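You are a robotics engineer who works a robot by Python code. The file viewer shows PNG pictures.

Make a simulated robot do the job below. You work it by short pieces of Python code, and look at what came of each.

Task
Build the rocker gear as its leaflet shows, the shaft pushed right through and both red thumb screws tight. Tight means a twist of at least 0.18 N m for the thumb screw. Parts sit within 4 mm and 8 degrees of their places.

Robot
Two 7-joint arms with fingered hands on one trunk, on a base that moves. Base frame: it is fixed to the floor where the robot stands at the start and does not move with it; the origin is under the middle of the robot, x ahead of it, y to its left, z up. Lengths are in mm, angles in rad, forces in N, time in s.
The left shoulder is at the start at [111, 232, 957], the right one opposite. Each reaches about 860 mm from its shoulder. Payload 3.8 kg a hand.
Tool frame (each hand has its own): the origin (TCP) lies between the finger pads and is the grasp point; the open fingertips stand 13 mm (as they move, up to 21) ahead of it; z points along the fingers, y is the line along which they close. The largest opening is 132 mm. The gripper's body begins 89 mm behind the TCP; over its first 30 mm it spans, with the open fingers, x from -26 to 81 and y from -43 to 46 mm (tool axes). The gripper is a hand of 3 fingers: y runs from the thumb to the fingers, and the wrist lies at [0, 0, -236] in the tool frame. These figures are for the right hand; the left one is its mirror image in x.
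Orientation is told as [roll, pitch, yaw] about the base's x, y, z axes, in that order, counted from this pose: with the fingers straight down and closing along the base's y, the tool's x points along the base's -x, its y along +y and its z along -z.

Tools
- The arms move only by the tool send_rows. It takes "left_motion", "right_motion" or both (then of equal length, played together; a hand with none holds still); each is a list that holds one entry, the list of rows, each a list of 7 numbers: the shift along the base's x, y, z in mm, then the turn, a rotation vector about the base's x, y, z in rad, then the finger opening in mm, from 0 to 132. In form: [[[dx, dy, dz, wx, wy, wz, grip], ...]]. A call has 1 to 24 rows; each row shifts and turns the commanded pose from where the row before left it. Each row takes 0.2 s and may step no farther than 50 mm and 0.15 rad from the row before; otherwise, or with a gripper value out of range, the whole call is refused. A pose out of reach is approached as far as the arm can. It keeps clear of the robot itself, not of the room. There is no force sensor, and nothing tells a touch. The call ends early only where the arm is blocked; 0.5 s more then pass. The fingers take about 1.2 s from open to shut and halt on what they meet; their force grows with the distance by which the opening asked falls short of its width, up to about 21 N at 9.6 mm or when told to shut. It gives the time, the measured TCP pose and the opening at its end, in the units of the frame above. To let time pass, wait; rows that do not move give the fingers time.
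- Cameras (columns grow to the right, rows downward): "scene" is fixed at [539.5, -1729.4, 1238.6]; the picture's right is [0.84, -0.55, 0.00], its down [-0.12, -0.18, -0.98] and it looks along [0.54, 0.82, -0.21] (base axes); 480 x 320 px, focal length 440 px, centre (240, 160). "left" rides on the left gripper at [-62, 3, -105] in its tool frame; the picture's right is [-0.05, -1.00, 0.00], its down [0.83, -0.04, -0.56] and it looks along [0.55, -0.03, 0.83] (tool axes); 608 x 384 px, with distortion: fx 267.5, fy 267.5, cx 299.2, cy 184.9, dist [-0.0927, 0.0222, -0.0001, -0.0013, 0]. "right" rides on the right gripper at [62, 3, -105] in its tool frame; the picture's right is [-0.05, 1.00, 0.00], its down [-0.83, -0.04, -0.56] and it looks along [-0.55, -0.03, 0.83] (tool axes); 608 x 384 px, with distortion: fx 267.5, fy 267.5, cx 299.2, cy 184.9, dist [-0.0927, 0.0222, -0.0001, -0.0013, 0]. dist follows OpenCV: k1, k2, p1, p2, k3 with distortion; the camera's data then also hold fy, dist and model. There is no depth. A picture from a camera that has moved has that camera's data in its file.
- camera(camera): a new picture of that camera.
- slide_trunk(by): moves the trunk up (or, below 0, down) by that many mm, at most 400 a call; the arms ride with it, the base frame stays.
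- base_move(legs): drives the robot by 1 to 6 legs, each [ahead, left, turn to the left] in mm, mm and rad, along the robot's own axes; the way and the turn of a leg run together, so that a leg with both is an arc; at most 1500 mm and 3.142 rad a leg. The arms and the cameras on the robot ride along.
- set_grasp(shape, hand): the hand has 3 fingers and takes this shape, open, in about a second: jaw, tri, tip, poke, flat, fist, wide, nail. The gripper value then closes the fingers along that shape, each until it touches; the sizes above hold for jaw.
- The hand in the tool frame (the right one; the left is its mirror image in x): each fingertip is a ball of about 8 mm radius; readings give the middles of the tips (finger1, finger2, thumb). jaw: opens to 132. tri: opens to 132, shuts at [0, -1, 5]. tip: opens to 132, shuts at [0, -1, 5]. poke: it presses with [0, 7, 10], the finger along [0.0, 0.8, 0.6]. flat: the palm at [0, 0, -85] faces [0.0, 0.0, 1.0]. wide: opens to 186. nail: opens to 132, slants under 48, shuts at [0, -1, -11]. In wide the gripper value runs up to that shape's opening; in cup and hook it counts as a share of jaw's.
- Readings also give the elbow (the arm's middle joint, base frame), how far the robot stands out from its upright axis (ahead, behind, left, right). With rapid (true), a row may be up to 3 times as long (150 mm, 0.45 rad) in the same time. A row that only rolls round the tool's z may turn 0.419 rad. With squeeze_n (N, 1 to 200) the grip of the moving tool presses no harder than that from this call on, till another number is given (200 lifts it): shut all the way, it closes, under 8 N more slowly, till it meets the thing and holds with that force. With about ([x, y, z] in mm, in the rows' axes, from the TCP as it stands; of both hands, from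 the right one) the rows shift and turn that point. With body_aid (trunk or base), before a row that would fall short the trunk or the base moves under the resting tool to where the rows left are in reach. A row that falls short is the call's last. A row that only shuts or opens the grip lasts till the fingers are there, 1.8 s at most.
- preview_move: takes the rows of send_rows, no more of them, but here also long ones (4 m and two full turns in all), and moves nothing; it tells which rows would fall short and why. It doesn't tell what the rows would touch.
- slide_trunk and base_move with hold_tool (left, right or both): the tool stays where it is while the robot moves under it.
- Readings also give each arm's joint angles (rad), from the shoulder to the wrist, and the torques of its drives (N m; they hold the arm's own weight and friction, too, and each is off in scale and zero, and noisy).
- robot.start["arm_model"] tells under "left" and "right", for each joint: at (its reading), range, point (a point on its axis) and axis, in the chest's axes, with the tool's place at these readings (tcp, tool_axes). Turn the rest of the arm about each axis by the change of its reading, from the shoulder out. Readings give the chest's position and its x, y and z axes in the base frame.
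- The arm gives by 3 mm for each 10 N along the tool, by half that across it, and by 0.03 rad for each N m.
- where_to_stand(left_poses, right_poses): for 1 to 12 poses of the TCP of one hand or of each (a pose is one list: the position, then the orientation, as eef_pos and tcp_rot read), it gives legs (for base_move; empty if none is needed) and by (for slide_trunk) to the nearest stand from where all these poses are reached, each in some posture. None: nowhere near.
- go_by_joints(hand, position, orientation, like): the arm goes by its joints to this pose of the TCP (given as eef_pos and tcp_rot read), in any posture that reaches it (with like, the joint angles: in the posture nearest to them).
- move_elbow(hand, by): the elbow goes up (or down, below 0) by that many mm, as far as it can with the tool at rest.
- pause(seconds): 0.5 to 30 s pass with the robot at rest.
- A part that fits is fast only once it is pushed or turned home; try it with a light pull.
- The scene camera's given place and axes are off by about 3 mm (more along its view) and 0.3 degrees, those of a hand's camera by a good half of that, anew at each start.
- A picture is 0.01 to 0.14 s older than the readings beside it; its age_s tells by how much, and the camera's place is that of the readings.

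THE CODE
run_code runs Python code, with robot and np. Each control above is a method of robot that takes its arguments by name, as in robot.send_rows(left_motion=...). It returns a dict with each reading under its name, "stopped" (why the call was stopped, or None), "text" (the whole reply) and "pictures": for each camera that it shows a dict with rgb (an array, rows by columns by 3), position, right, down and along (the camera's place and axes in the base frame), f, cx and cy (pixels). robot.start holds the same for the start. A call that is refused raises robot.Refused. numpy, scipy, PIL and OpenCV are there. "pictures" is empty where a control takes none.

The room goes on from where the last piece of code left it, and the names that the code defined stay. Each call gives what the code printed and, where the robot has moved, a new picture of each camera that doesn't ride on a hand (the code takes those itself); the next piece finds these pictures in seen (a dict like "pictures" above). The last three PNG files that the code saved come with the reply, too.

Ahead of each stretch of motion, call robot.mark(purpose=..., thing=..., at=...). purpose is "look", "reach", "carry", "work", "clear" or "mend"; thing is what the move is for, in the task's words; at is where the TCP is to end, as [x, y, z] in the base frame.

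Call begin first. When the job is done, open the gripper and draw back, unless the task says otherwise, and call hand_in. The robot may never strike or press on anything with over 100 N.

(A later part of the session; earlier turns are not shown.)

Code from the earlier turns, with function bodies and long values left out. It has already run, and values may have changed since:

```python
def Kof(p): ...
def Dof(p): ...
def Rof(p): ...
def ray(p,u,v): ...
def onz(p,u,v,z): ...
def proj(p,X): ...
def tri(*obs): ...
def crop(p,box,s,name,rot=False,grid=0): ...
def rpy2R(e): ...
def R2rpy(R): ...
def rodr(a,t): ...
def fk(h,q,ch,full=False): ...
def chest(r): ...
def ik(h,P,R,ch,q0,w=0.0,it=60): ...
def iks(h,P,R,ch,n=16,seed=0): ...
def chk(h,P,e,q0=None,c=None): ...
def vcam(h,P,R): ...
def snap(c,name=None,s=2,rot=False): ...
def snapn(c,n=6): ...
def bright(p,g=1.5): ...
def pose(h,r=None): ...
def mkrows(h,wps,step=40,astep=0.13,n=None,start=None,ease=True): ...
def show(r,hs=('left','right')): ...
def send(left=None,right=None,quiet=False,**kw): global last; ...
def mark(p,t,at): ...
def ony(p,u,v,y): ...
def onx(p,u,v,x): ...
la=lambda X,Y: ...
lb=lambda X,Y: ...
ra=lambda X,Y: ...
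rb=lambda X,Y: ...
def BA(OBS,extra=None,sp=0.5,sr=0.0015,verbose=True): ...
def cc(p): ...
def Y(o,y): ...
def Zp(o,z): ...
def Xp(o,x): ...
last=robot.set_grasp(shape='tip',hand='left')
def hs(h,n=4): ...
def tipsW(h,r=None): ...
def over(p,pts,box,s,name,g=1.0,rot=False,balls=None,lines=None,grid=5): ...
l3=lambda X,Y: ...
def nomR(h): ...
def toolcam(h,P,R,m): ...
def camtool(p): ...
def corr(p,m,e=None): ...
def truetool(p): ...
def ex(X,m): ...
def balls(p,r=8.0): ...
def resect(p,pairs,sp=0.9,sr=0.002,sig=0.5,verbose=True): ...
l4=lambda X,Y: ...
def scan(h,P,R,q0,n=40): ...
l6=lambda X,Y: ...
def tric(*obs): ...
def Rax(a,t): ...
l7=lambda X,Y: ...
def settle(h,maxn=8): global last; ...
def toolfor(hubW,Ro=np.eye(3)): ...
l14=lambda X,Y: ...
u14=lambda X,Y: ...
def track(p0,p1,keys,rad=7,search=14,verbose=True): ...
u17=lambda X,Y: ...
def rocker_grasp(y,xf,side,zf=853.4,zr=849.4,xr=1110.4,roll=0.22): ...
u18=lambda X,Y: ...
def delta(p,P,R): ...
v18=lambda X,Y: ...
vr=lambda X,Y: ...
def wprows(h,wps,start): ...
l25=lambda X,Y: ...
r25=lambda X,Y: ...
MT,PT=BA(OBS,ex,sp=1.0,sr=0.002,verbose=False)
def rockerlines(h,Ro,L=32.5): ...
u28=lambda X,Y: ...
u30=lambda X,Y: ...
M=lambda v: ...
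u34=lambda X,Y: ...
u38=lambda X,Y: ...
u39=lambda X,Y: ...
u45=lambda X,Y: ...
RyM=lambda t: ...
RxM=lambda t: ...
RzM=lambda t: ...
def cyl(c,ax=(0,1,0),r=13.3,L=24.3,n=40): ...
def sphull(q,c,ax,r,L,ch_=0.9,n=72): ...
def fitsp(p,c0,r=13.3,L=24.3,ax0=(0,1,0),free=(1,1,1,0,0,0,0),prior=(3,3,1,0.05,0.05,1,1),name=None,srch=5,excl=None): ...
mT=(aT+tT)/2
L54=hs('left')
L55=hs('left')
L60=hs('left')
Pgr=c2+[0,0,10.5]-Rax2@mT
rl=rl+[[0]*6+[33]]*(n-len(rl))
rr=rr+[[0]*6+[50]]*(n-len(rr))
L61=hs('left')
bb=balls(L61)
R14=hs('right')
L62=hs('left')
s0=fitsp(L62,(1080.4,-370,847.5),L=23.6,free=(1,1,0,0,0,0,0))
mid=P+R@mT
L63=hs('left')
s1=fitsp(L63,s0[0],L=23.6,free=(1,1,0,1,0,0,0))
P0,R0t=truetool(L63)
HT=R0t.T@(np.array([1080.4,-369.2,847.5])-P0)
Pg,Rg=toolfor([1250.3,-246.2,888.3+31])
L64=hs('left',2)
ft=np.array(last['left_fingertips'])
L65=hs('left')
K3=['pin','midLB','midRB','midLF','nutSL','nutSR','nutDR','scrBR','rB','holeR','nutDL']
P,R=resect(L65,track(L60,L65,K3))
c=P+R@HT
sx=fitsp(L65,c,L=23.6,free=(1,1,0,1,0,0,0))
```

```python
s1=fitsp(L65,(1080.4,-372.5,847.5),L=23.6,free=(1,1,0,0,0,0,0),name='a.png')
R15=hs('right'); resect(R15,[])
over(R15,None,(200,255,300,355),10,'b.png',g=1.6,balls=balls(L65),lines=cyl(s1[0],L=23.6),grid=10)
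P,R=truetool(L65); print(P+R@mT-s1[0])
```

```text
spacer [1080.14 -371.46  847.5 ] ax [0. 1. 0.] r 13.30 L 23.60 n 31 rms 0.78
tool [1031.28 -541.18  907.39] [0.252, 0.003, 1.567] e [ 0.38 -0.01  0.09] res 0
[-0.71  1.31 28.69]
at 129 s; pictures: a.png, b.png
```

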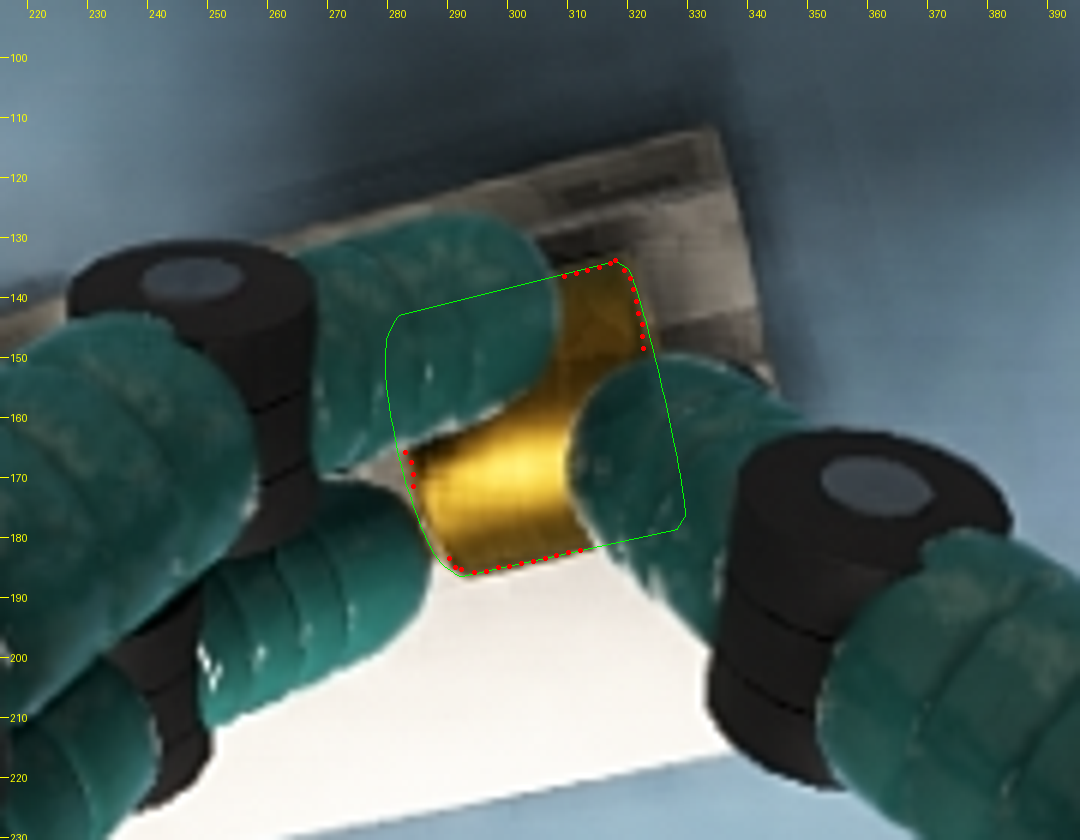

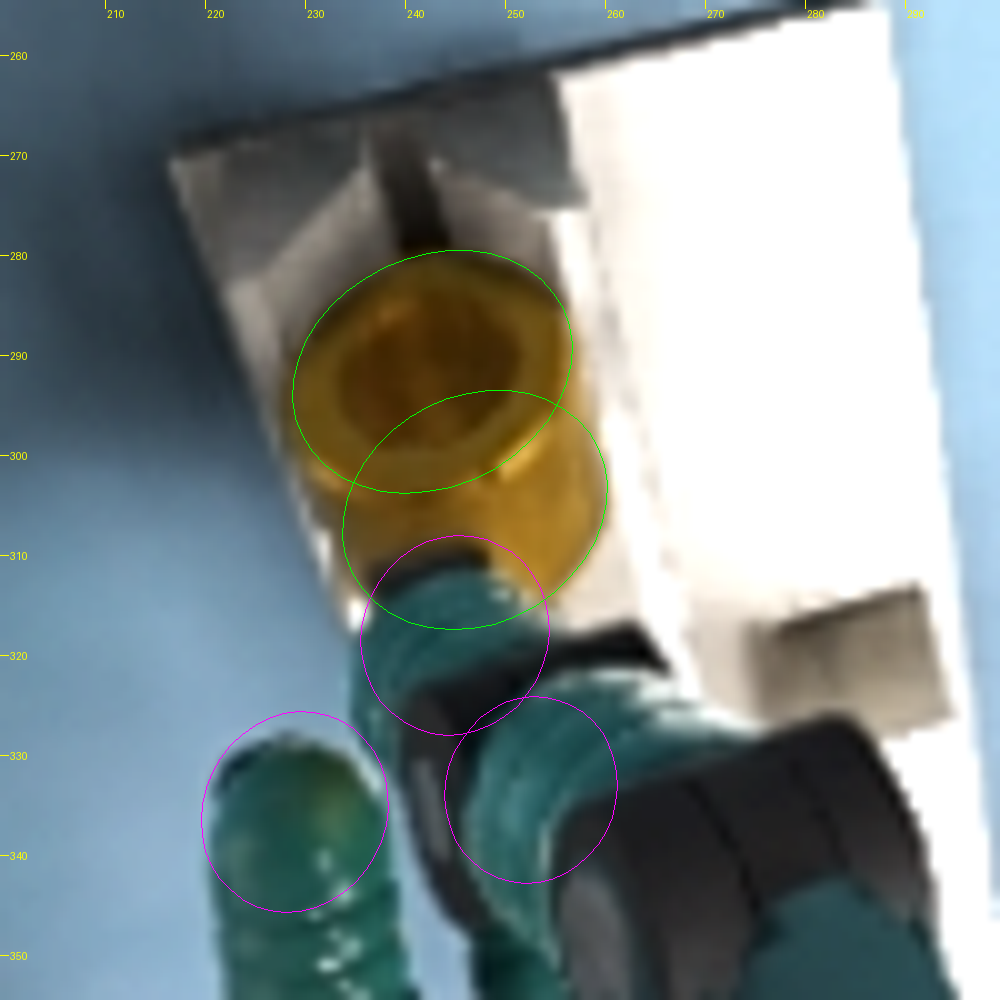

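```python
mark('mend','brass spacer',[1084,-374,862])
send(left=[[0.4,-1,-1,0,0,0,32],[0.3,-0.9,-4,0,0,0,32],[0,0,-9,0,0,0,32],[0,0,-5.7,0,0,0,29]],quiet=True)
L66=hs('left'); resect(L66,[]); s0=fitsp(L66,(1080.2,-371.8,847.5),L=23.6,free=(1,1,0,0,0,0,0)); P,R=truetool(L66); mid=P+R@mT; print('mid-rel',mid-s0[0])
R16=hs('right'); R16['e']=R15['e']
over(R16,None,(200,255,300,355),10,'b.png',g=1.6,balls=balls(L66),lines=cyl(s0[0],L=23.6),grid=10)
if abs(mid[0]-s0[0][0])<1.8 and 7.8<mid[2]-847.5<10.0:
    send(left=[[0,0,0,0,0,0,0]],squeeze_n=5); settle('left')
L67=hs('left'); resect(L67,[])
s1=fitsp(L67,s0[0],L=23.6,free=(1,1,0,1,0,0,0))
over(L67,None,(200,80,400,240),6,'a.png',balls=balls(L67),lines=cyl(s1[0],s1[1],L=23.6),grid=10)
print([(b[0]-s1[0]).round(1) for b in balls(L67)])
```

```text
tool [1083.65 -375.05  864.87] [0.117, -0.255, -0.338] e [ 0.15 -0.31  0.47] res 0
spacer [1080.15 -371.92  847.5 ] ax [0. 1. 0.] r 13.30 L 23.60 n 88 rms 0.80
mid-rel [-0.77 -1.18 11.52]
tool [1083.65 -375.05  864.87] [0.117, -0.255, -0.338] e [ 0.15 -0.31  0.47] res 0
spacer [1080.15 -371.89  847.5 ] ax [0.01 1.   0.  ] r 13.30 L 23.60 n 88 rms 0.77
[array([22.5, 13.2, 17.9]), array([ 1.3, 22.6, 12.6]), array([ -3. , -25.4,  11.5])]
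at 130 s; pictures: scene, b.png, a.png
```

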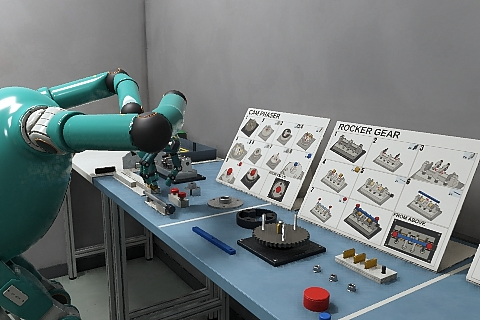

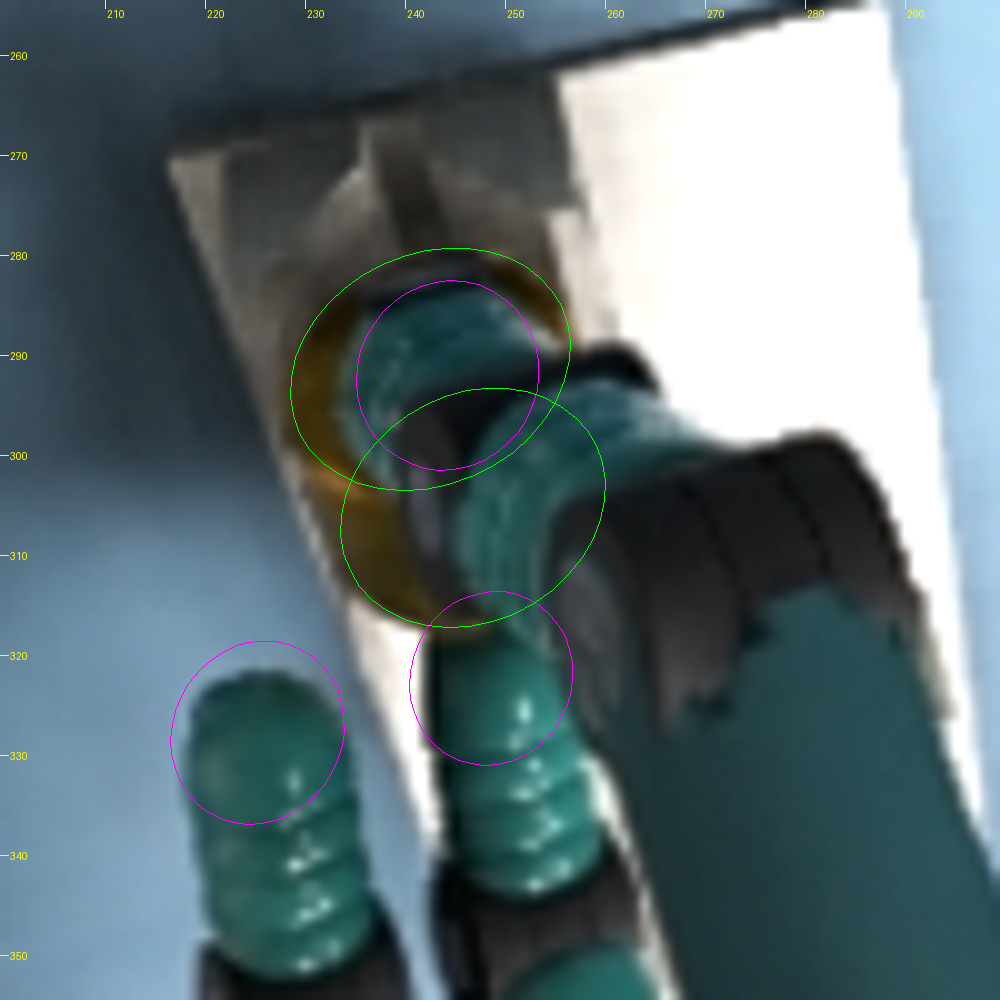

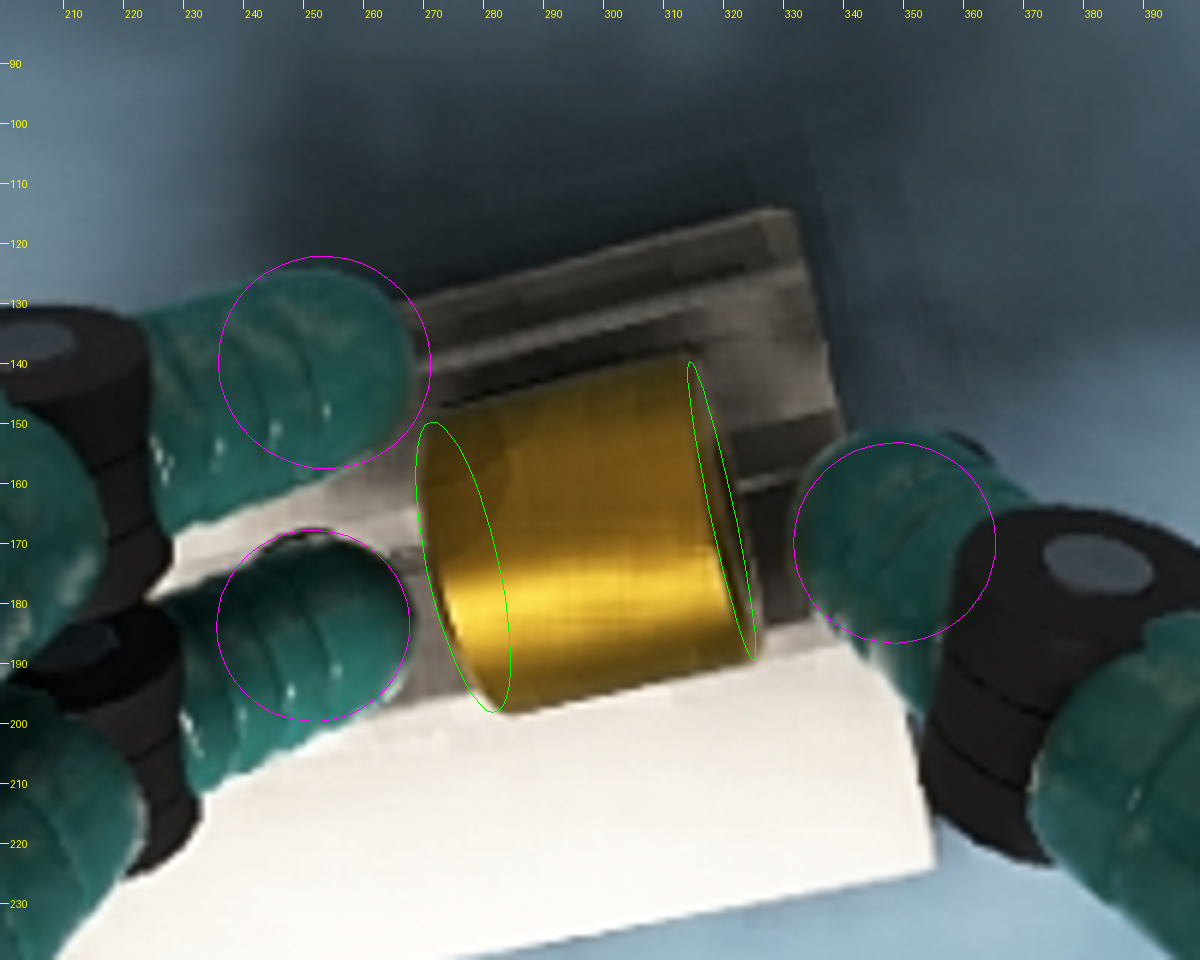

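```python
send(left=[[0.5,0.3,-2.7,0,0,0,29]],quiet=True)
L66=hs('left'); resect(L66,[]); s0=fitsp(L66,(1080.2,-371.8,847.5),L=23.6,free=(1,1,0,0,0,0,0)); P,R=truetool(L66); mid=P+R@mT; print('mid-rel',mid-s0[0])
if abs(mid[0]-s0[0][0])<1.8 and 7.6<mid[2]-847.5<10.0:
    send(left=[[0,0,0,0,0,0,0]],squeeze_n=5); settle('left')
L67=hs('left'); resect(L67,[])
s1=fitsp(L67,s0[0],L=23.6,free=(1,1,0,1,0,0,0))
over(L67,None,(200,80,400,240),6,'a.png',balls=balls(L67),lines=cyl(s1[0],s1[1],L=23.6),grid=10)
print([(b[0]-s1[0]).round(1) for b in balls(L67)])
R16=hs('right'); R16['e']=R15['e']
over(R16,None,(200,255,300,355),10,'b.png',g=1.6,balls=balls(L67),lines=cyl(s0[0],L=23.6),grid=10)
```

```text
tool [1084.96 -374.05  862.43] [0.117, -0.255, -0.337] e [-0.19  0.02 -0.09] res 0
spacer [1079.86 -371.11  847.5 ] ax [0. 1. 0.] r 13.30 L 23.60 n 90 rms 0.71
mid-rel [ 0.82 -1.    9.08]
t 131.7 stopped None
  left [1084.4, -373.9, 862.3] [0.118, -0.254, -0.338] w 15.3 q [2.37, 0.349, -1.595, 1.775, -1.571, 1.349, 0.024] 
     tips [[-11.8, 9.2, 4.7], [12.2, 19.5, 4.4], [0.5, -19.5, 5.5]] tq [17.94, 6.91, 4.82, -1.3, -0.28, 0.25, 0.12]
    132.2 13.2 [[-11.8, 4.8, 3.4], [12.2, 19.5, 4.4], [0.1, -16.1, 4.3]]
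    132.7 11.9 [[-12.5, 2.8, 2.9], [11.4, 20.4, 6.4], [-0.9, -15.4, 4.5]]
    133.2 11.7 [[-12.5, 2.8, 2.9], [11.9, 20.4, 4.9], [-0.9, -15.4, 4.5]]
    133.8 11.7 [[-12.5, 2.8, 2.9], [11.9, 20.4, 4.9], [-0.9, -15.4, 4.5]]
tool [1084.84 -373.93  862.46] [0.118, -0.255, -0.337] e [-0.22  0.05 -0.06] res 0
spacer [1079.83 -369.86  847.5 ] ax [0. 1. 0.] r 13.30 L 23.60 n 36 rms 0.42
[array([18.1, -5.3, 15.6]), array([ 1.6, 19.2,  9.6]), array([  2.4, -18.8,   9.1])]
at 134 s; pictures: scene, a.png, b.png
```

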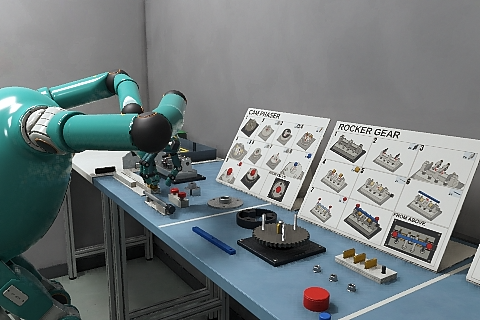

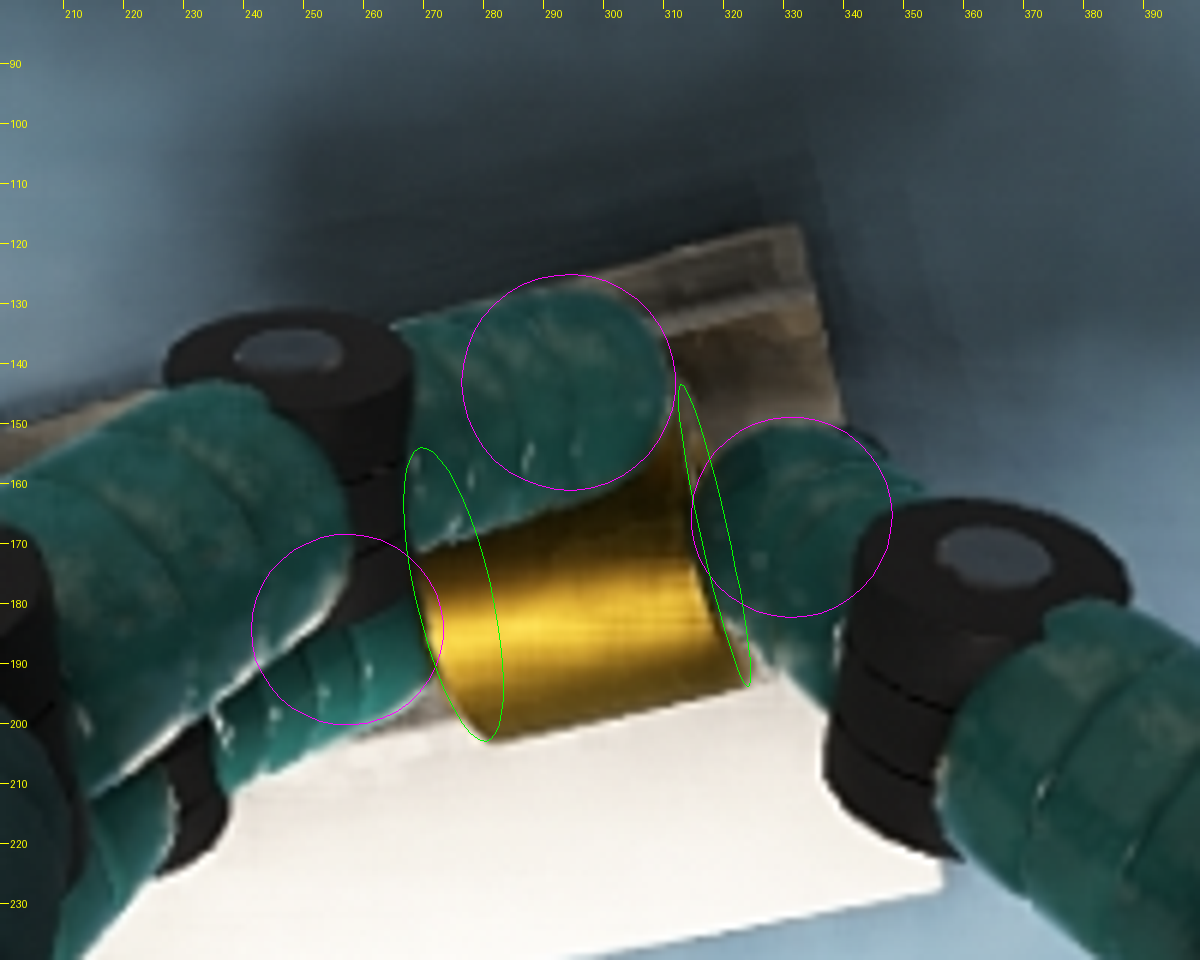

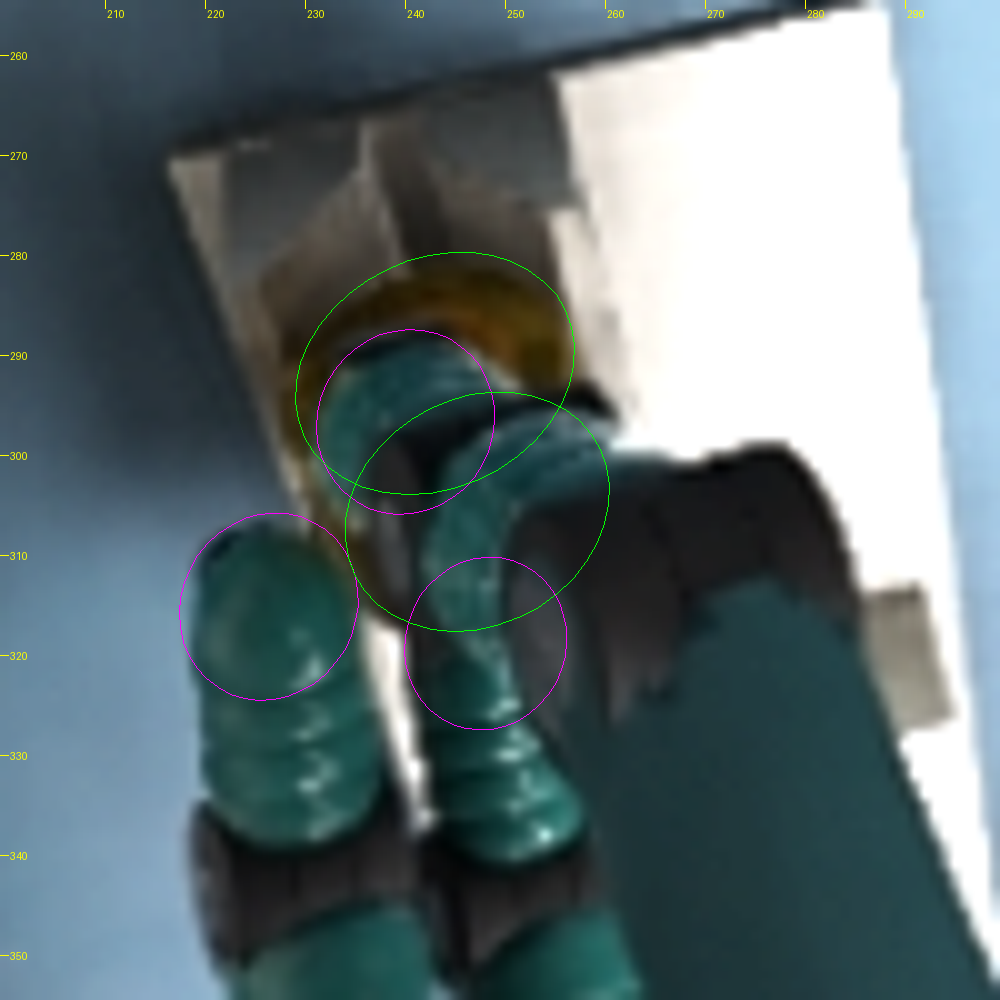

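```python
P0,R0t=truetool(L67)
HT=R0t.T@(np.array([1079.9,-370.0,847.5])-P0); RT=R0t.T.copy(); print('HT',HT)
Pg,Rg=toolfor([1250.0,-246.2,888.3+32]); print(Pg,R2rpy(Rg))
mark('carry','brass spacer',Pg.round().tolist())
send(left=[[0,0,4,0,0,0,0],[0,0,8,0,0,0,0],[0,0,8,0,0,0,0]],quiet=True); print(last['left_width'],last['left_fingertips'])
L68=hs('left',2); resect(L68,[]); P,R=truetool(L68); sx=fitsp(L68,P+R@HT,L=23.6,free=(1,1,0,1,0,0,0)); print(sx[0]-(P+R@HT))
ft=np.array(last['left_fingertips'])
if ft[1,1]-ft[2,1]>33.5 and np.linalg.norm(sx[0]-(P+R@HT))<2.5:
    rows=mkrows('left',[((1105,-352,918),None,0,28),((1200,-265,943),Rg,0),((1236,-250,943),Rg,0,22),(Pg,Rg,0,12)],start=(P+[0,0,2],R),step=35)
    send(left=rows)
L69=hs('left'); resect(L69,[])
P,R=resect(L69,track(L60,L69,K3)); c=P+R@HT; print('pred',c)
sx=fitsp(L69,c,L=23.6,free=(1,1,0,1,0,0,0))
over(L69,[PT[k] for k in K3],(170,60,430,240),4.6,'a.png',lines=cyl(sx[0],L=23.6),grid=10)
```

```text
HT [ 9.54  0.54 13.12]
[1254.94 -250.13  935.26] [ 0.12 -0.25 -0.34]
11.7 [[-12.5, 2.8, 2.9], [11.9, 20.4, 4.9], [-0.9, -15.4, 4.5]]
tool [1085.37 -372.67  881.79] [0.118, -0.256, -0.336] e [-0.36 -0.18  0.09] res 0
spacer [1081.35 -368.54  866.83] ax [-0.01  1.    0.  ] r 13.30 L 23.60 n 32 rms 0.32
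[0.92 0.2  0.  ]
t 137.3 stopped None
  left [1254.7, -253.7, 935.7] [0.118, -0.253, -0.338] w 11.7 q [2.325, 0.703, -1.58, 1.529, -1.492, 1.382, -0.588] 
     tips [[-12.5, 2.8, 2.9], [11.9, 20.4, 4.9], [-0.9, -15.4, 4.5]] tq [21.41, 5.83, 4.52, -1.9, -0.44, -0.1, 0.15]
tool [1254.2  -253.01  935.25] [0.118, -0.254, -0.336] e [ 0.21 -0.28  0.18] res 0
tracked [('scrBR', [0.9, 0.9]), ('holeR', [1.8, 1.5])]
tool [1255.05 -252.37  935.  ] [0.118, -0.254, -0.336] e [ 1.05  0.36 -0.07] res 0.34159272630313353
pred [1250.09 -248.44  920.05]
spacer [1251.08 -248.34  920.05] ax [-0.01  1.    0.  ] r 13.30 L 23.60 n 35 rms 0.84
at 137 s; pictures: scene, a.png
```

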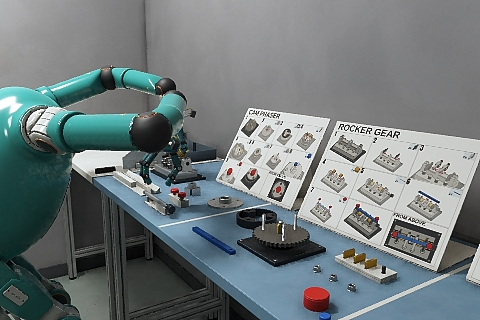

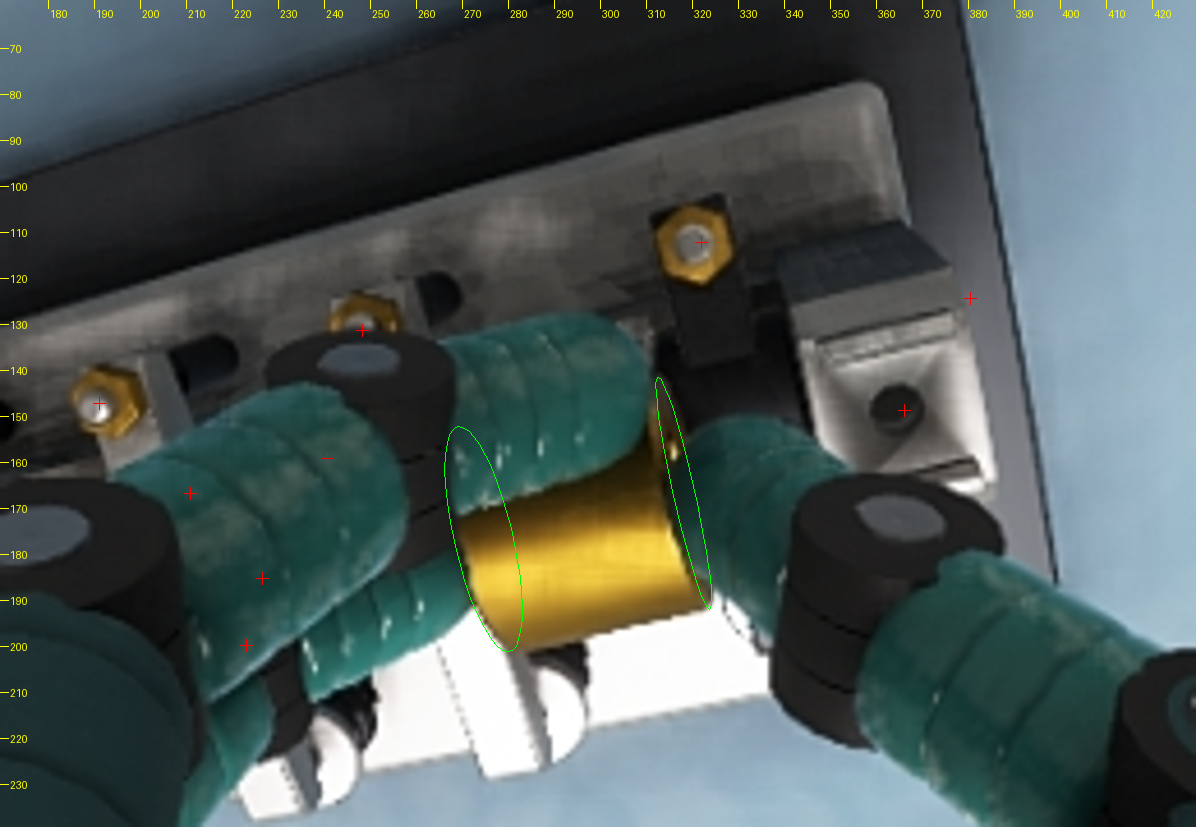

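```python
prs=[(PT['nutDR'],(320.7,112.8)),(PT['nutSR'],(248.3,131.4)),(PT['nutSL'],(190.7,149.1))]+[a for a in track(L60,L69,['scrBR'])]
P,R=resect(L69,prs); print(np.round(proj(cc(L69),np.array([a for a,b in prs]))-[b for a,b in prs],1))
c=P+R@HT; sx=fitsp(L69,c,L=23.6,free=(1,1,0,1,0,0,0)); print('pred',c)
yg=(Zp((L69,320.7,112.8),901.4)[1]+Zp((L69,248.3,131.4),901.4)[1])/2; print('gap',yg)
d=np.array([1251.3,yg,888.3+13.6])-sx[0]; print(d)
assert abs(d[0])<3 and abs(d[1])<4.5
mark('carry','brass spacer',(P+d).round().tolist())
send(left=[[d[0],d[1],-1.5,0,0,0,0],[0,0,-2.5,0,0,0,0]],quiet=True)
L70=hs('left'); resect(L70,[]); P,R=resect(L70,track(L69,L70,['nutDR','nutSL','scrBR','holeR'])); c=P+R@HT; sx=fitsp(L70,c,L=23.6,free=(1,1,0,1,0,0,0)); print('pred',c)
over(L70,[PT[k] for k in K3],(170,60,430,240),4.6,'a.png',lines=cyl(sx[0],L=23.6),grid=10)
```

```text
tracked [('scrBR', [-0.2, -0.0])]
tool [1254.97 -252.95  934.91] [0.118, -0.254, -0.337] e [ 0.97 -0.22 -0.16] res 1.082672410927671
[[ 0.7  0.1]
 [-0.5  0.7]
 [ 0.1 -1.1]
 [-0.5  0. ]]
spacer [1251.   -248.9   919.96] ax [-0.01  1.    0.  ] r 13.30 L 23.60 n 35 rms 0.83
pred [1250.01 -249.    919.96]
gap -245.75053899418572
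[  0.3    3.15 -18.06]
tool [1254.39 -247.39  929.59] [0.118, -0.255, -0.337] e [0.04 0.04 0.38] res 0
tracked [('nutDR', [-2.1, 1.4]), ('nutSL', [-1.2, 1.2]), ('scrBR', [-1.5, 1.7]), ('holeR', [-2.1, 1.2])]
tool [1254.89 -248.54  929.92] [0.118, -0.256, -0.337] e [ 0.54 -1.11  0.71] res 0.38529248793383886
spacer [1250.79 -244.54  914.95] ax [-0.01  1.    0.  ] r 13.30 L 23.60 n 37 rms 0.91
pred [1249.97 -244.61  914.95]
at 138 s; pictures: scene, a.png
```

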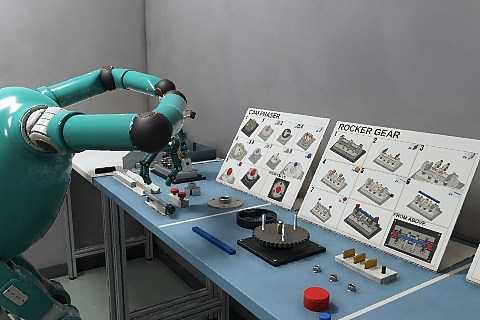

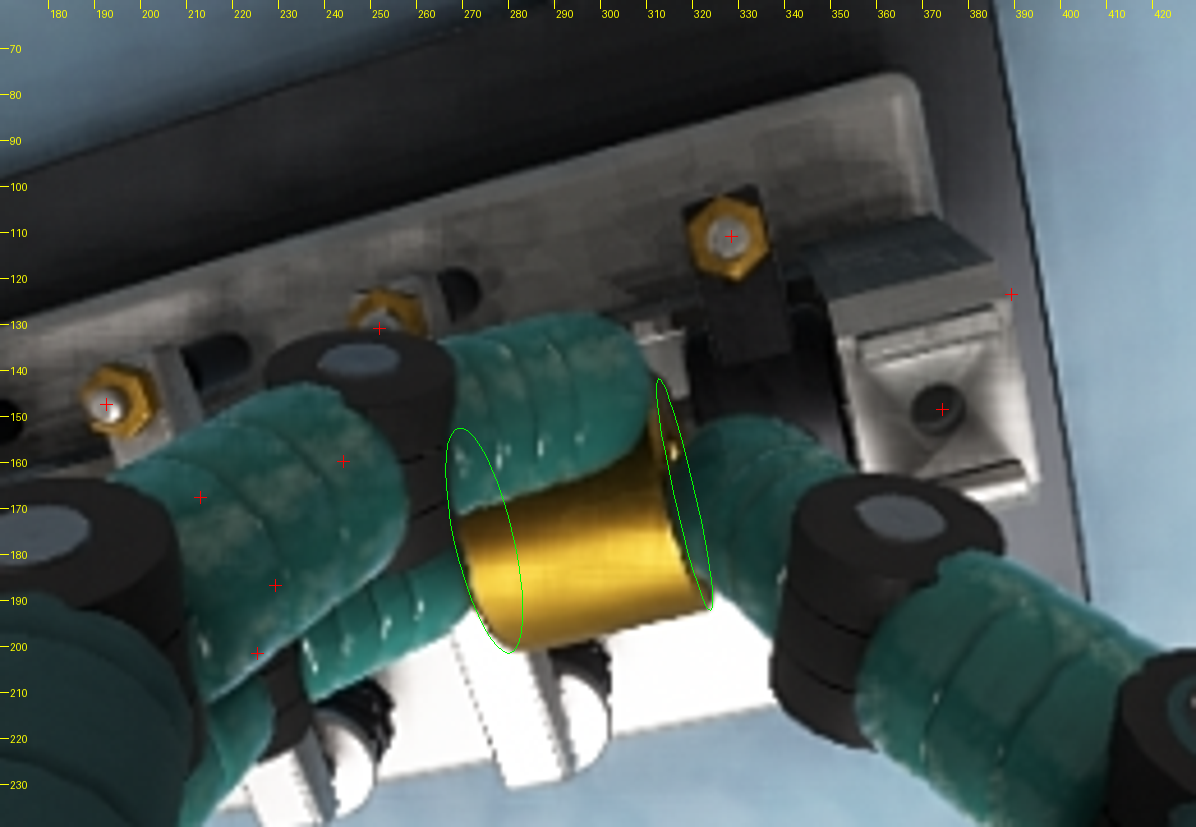

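```python
send(left=[[0.2,-0.9,-2,0,0,0,0],[0,0,-6,0,0,0,0],[0,0,-4.8,0,0,0,0]])
L71=hs('left'); resect(L71,[]); P,R=resect(L71,track(L70,L71,['nutDR','nutSL','scrBR','holeR'])); c=P+R@HT; sx=fitsp(L71,c,L=23.6,free=(1,1,0,1,0,0,0)); print('pred',c)
over(L71,[PT[k] for k in K3],(170,60,430,240),4.6,'a.png',lines=cyl(sx[0],L=23.6),grid=10)
```

```text
t 139.1 stopped None
  left [1254.5, -249.5, 917.5] [0.118, -0.254, -0.338] w 11.6 q [2.297, 0.707, -1.592, 1.55, -1.522, 1.356, -0.572] 
     tips [[-12.5, 2.8, 2.9], [11.9, 20.4, 4.9], [-0.9, -15.4, 4.5]] tq [21.45, 6.65, 4.96, -1.52, -0.43, -0.05, 0.07]
tool [1255.88 -249.63  916.4 ] [0.118, -0.255, -0.337] e [-0.57  0.05  0.46] res 0
tracked [('nutDR', [0.3, -2.0]), ('nutSL', [0.4, -1.7]), ('scrBR', [-0.2, -1.2]), ('holeR', [0.3, -1.9])]
tool [1255.08 -249.29  916.79] [0.118, -0.255, -0.337] e [-1.36  0.39  0.85] res 0.255165538256108
spacer [1250.9  -245.01  901.84] ax [-0.02  1.    0.  ] r 13.30 L 23.60 n 35 rms 0.67
pred [1250.14 -245.36  901.84]
at 139 s; pictures: scene, a.png
```

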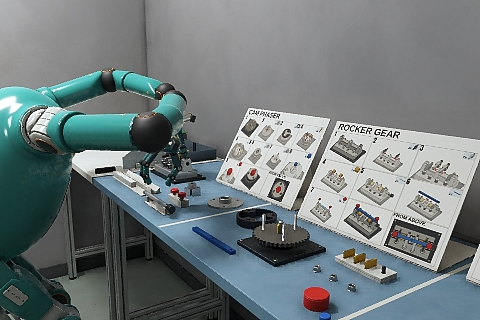

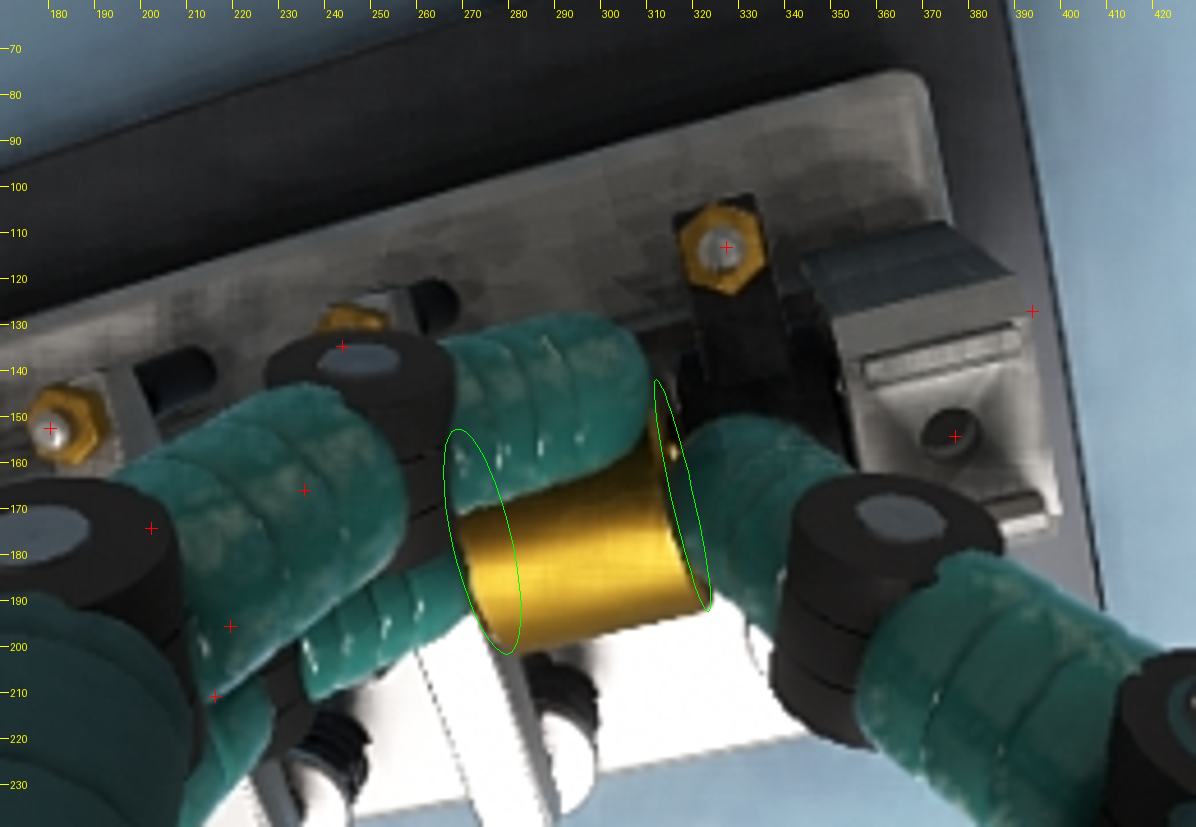

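```python
mark('clear','brass spacer',[1250,-190,985])
send(left=[[0.2,0,0.8,0,0,0,26],[0,0,0,0,0,0,26]],quiet=True); print(last['left_width'],last['left_fingertips'])
send(left=[[0,0,6,0,0,0,28],[0,3,16,0,0,0,36],[-2,20,22,0,0,0,60],[-2,25,17,0,0,0,85],[-1,11,6,0,0,0,100]])
L72=hs('left'); resect(L72,[])
K4=['pin','midLB','midRB','nutSL','nutSR','nutDR','scrBR','scrBL','nutDL']
P,R=resect(L72,track(L60,L72,K4))
sx=fitsp(L72,(1250.9,-245.7,888.3),L=23.6,free=(1,1,0,1,0,0,0)); sx=fitsp(L72,(1250.9,-164,888.3),L=23.6,free=(1,1,0,1,0,0,0))
over(L72,[PT[k] for k in K4],(190,20,470,220),4.3,'a.png',lines=cyl((1250.9,-245.7,888.3),L=23.6),grid=10)
```

```text
24.5 [[-11.7, 19.7, 4.7], [12.0, 21.0, 5.9], [-0.1, -21.9, 3.7]]
t 141.9 stopped None
  left [1250.9, -191.4, 987.3] [0.118, -0.254, -0.338] w 89.7 q [2.377, 0.894, -1.552, 1.625, -1.431, 1.443, -0.677] 
     tips [[-11.9, 56.0, 5.4], [12.5, 56.0, 5.4], [-0.3, -56.4, 4.7]] tq [21.23, 3.4, 5.05, -2.62, -0.26, 0.06, 0.14]
tool [1250.29 -191.99  985.9 ] [0.117, -0.255, -0.337] e [0.25 0.24 0.58] res 0
tracked [('pin', [2.0, 2.4]), ('midLB', [1.4, 1.0]), ('midRB', [1.6, 2.3]), ('nutSL', [1.2, 1.1]), ('nutDR', [2.1, 1.6]), ('scrBR', [1.4, 1.3]), ('scrBL', [1.1, 1.5])]
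tool [1251.61 -191.17  985.29] [0.118, -0.256, -0.337] e [ 1.57  1.06 -0.02] res 0.6875451116672195
spacer [1251.05 -246.33  888.3 ] ax [0.01 1.   0.  ] r 13.30 L 23.60 n 66 rms 0.43
spacer [1251.13 -162.84  888.3 ] ax [0.02 1.   0.  ] r 13.30 L 23.60 n 59 rms 0.79
at 142 s; pictures: scene, a.png
```

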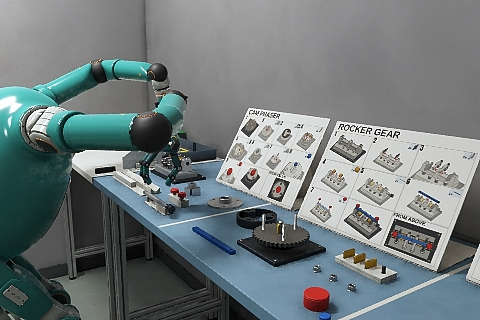

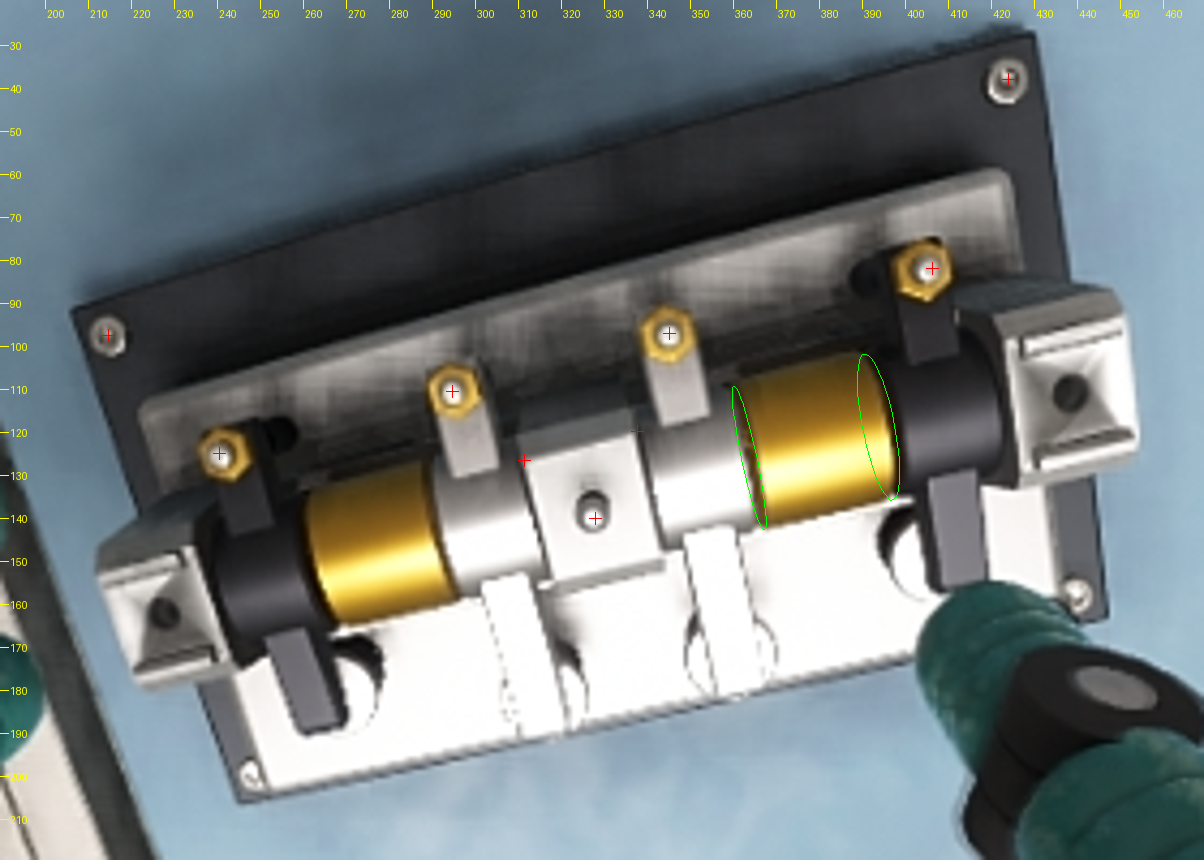

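```python
R17=hs('right',8); resect(R17,[])
over(R17,None,(250,185,320,260),14,'a.png',g=1.3,grid=10)
over(L54,None,(490,140,608,230),10,'b.png',g=1.0,grid=10)
over(R17,None,(220,0,310,70),12,'c.png',g=1.3,grid=10)
```

```text
tool [1031.2  -541.29  907.26] [0.252, 0.003, 1.567] e [ 0.41 -0.    0.06] res 0
at 142 s; pictures: a.png, b.png, c.png
```

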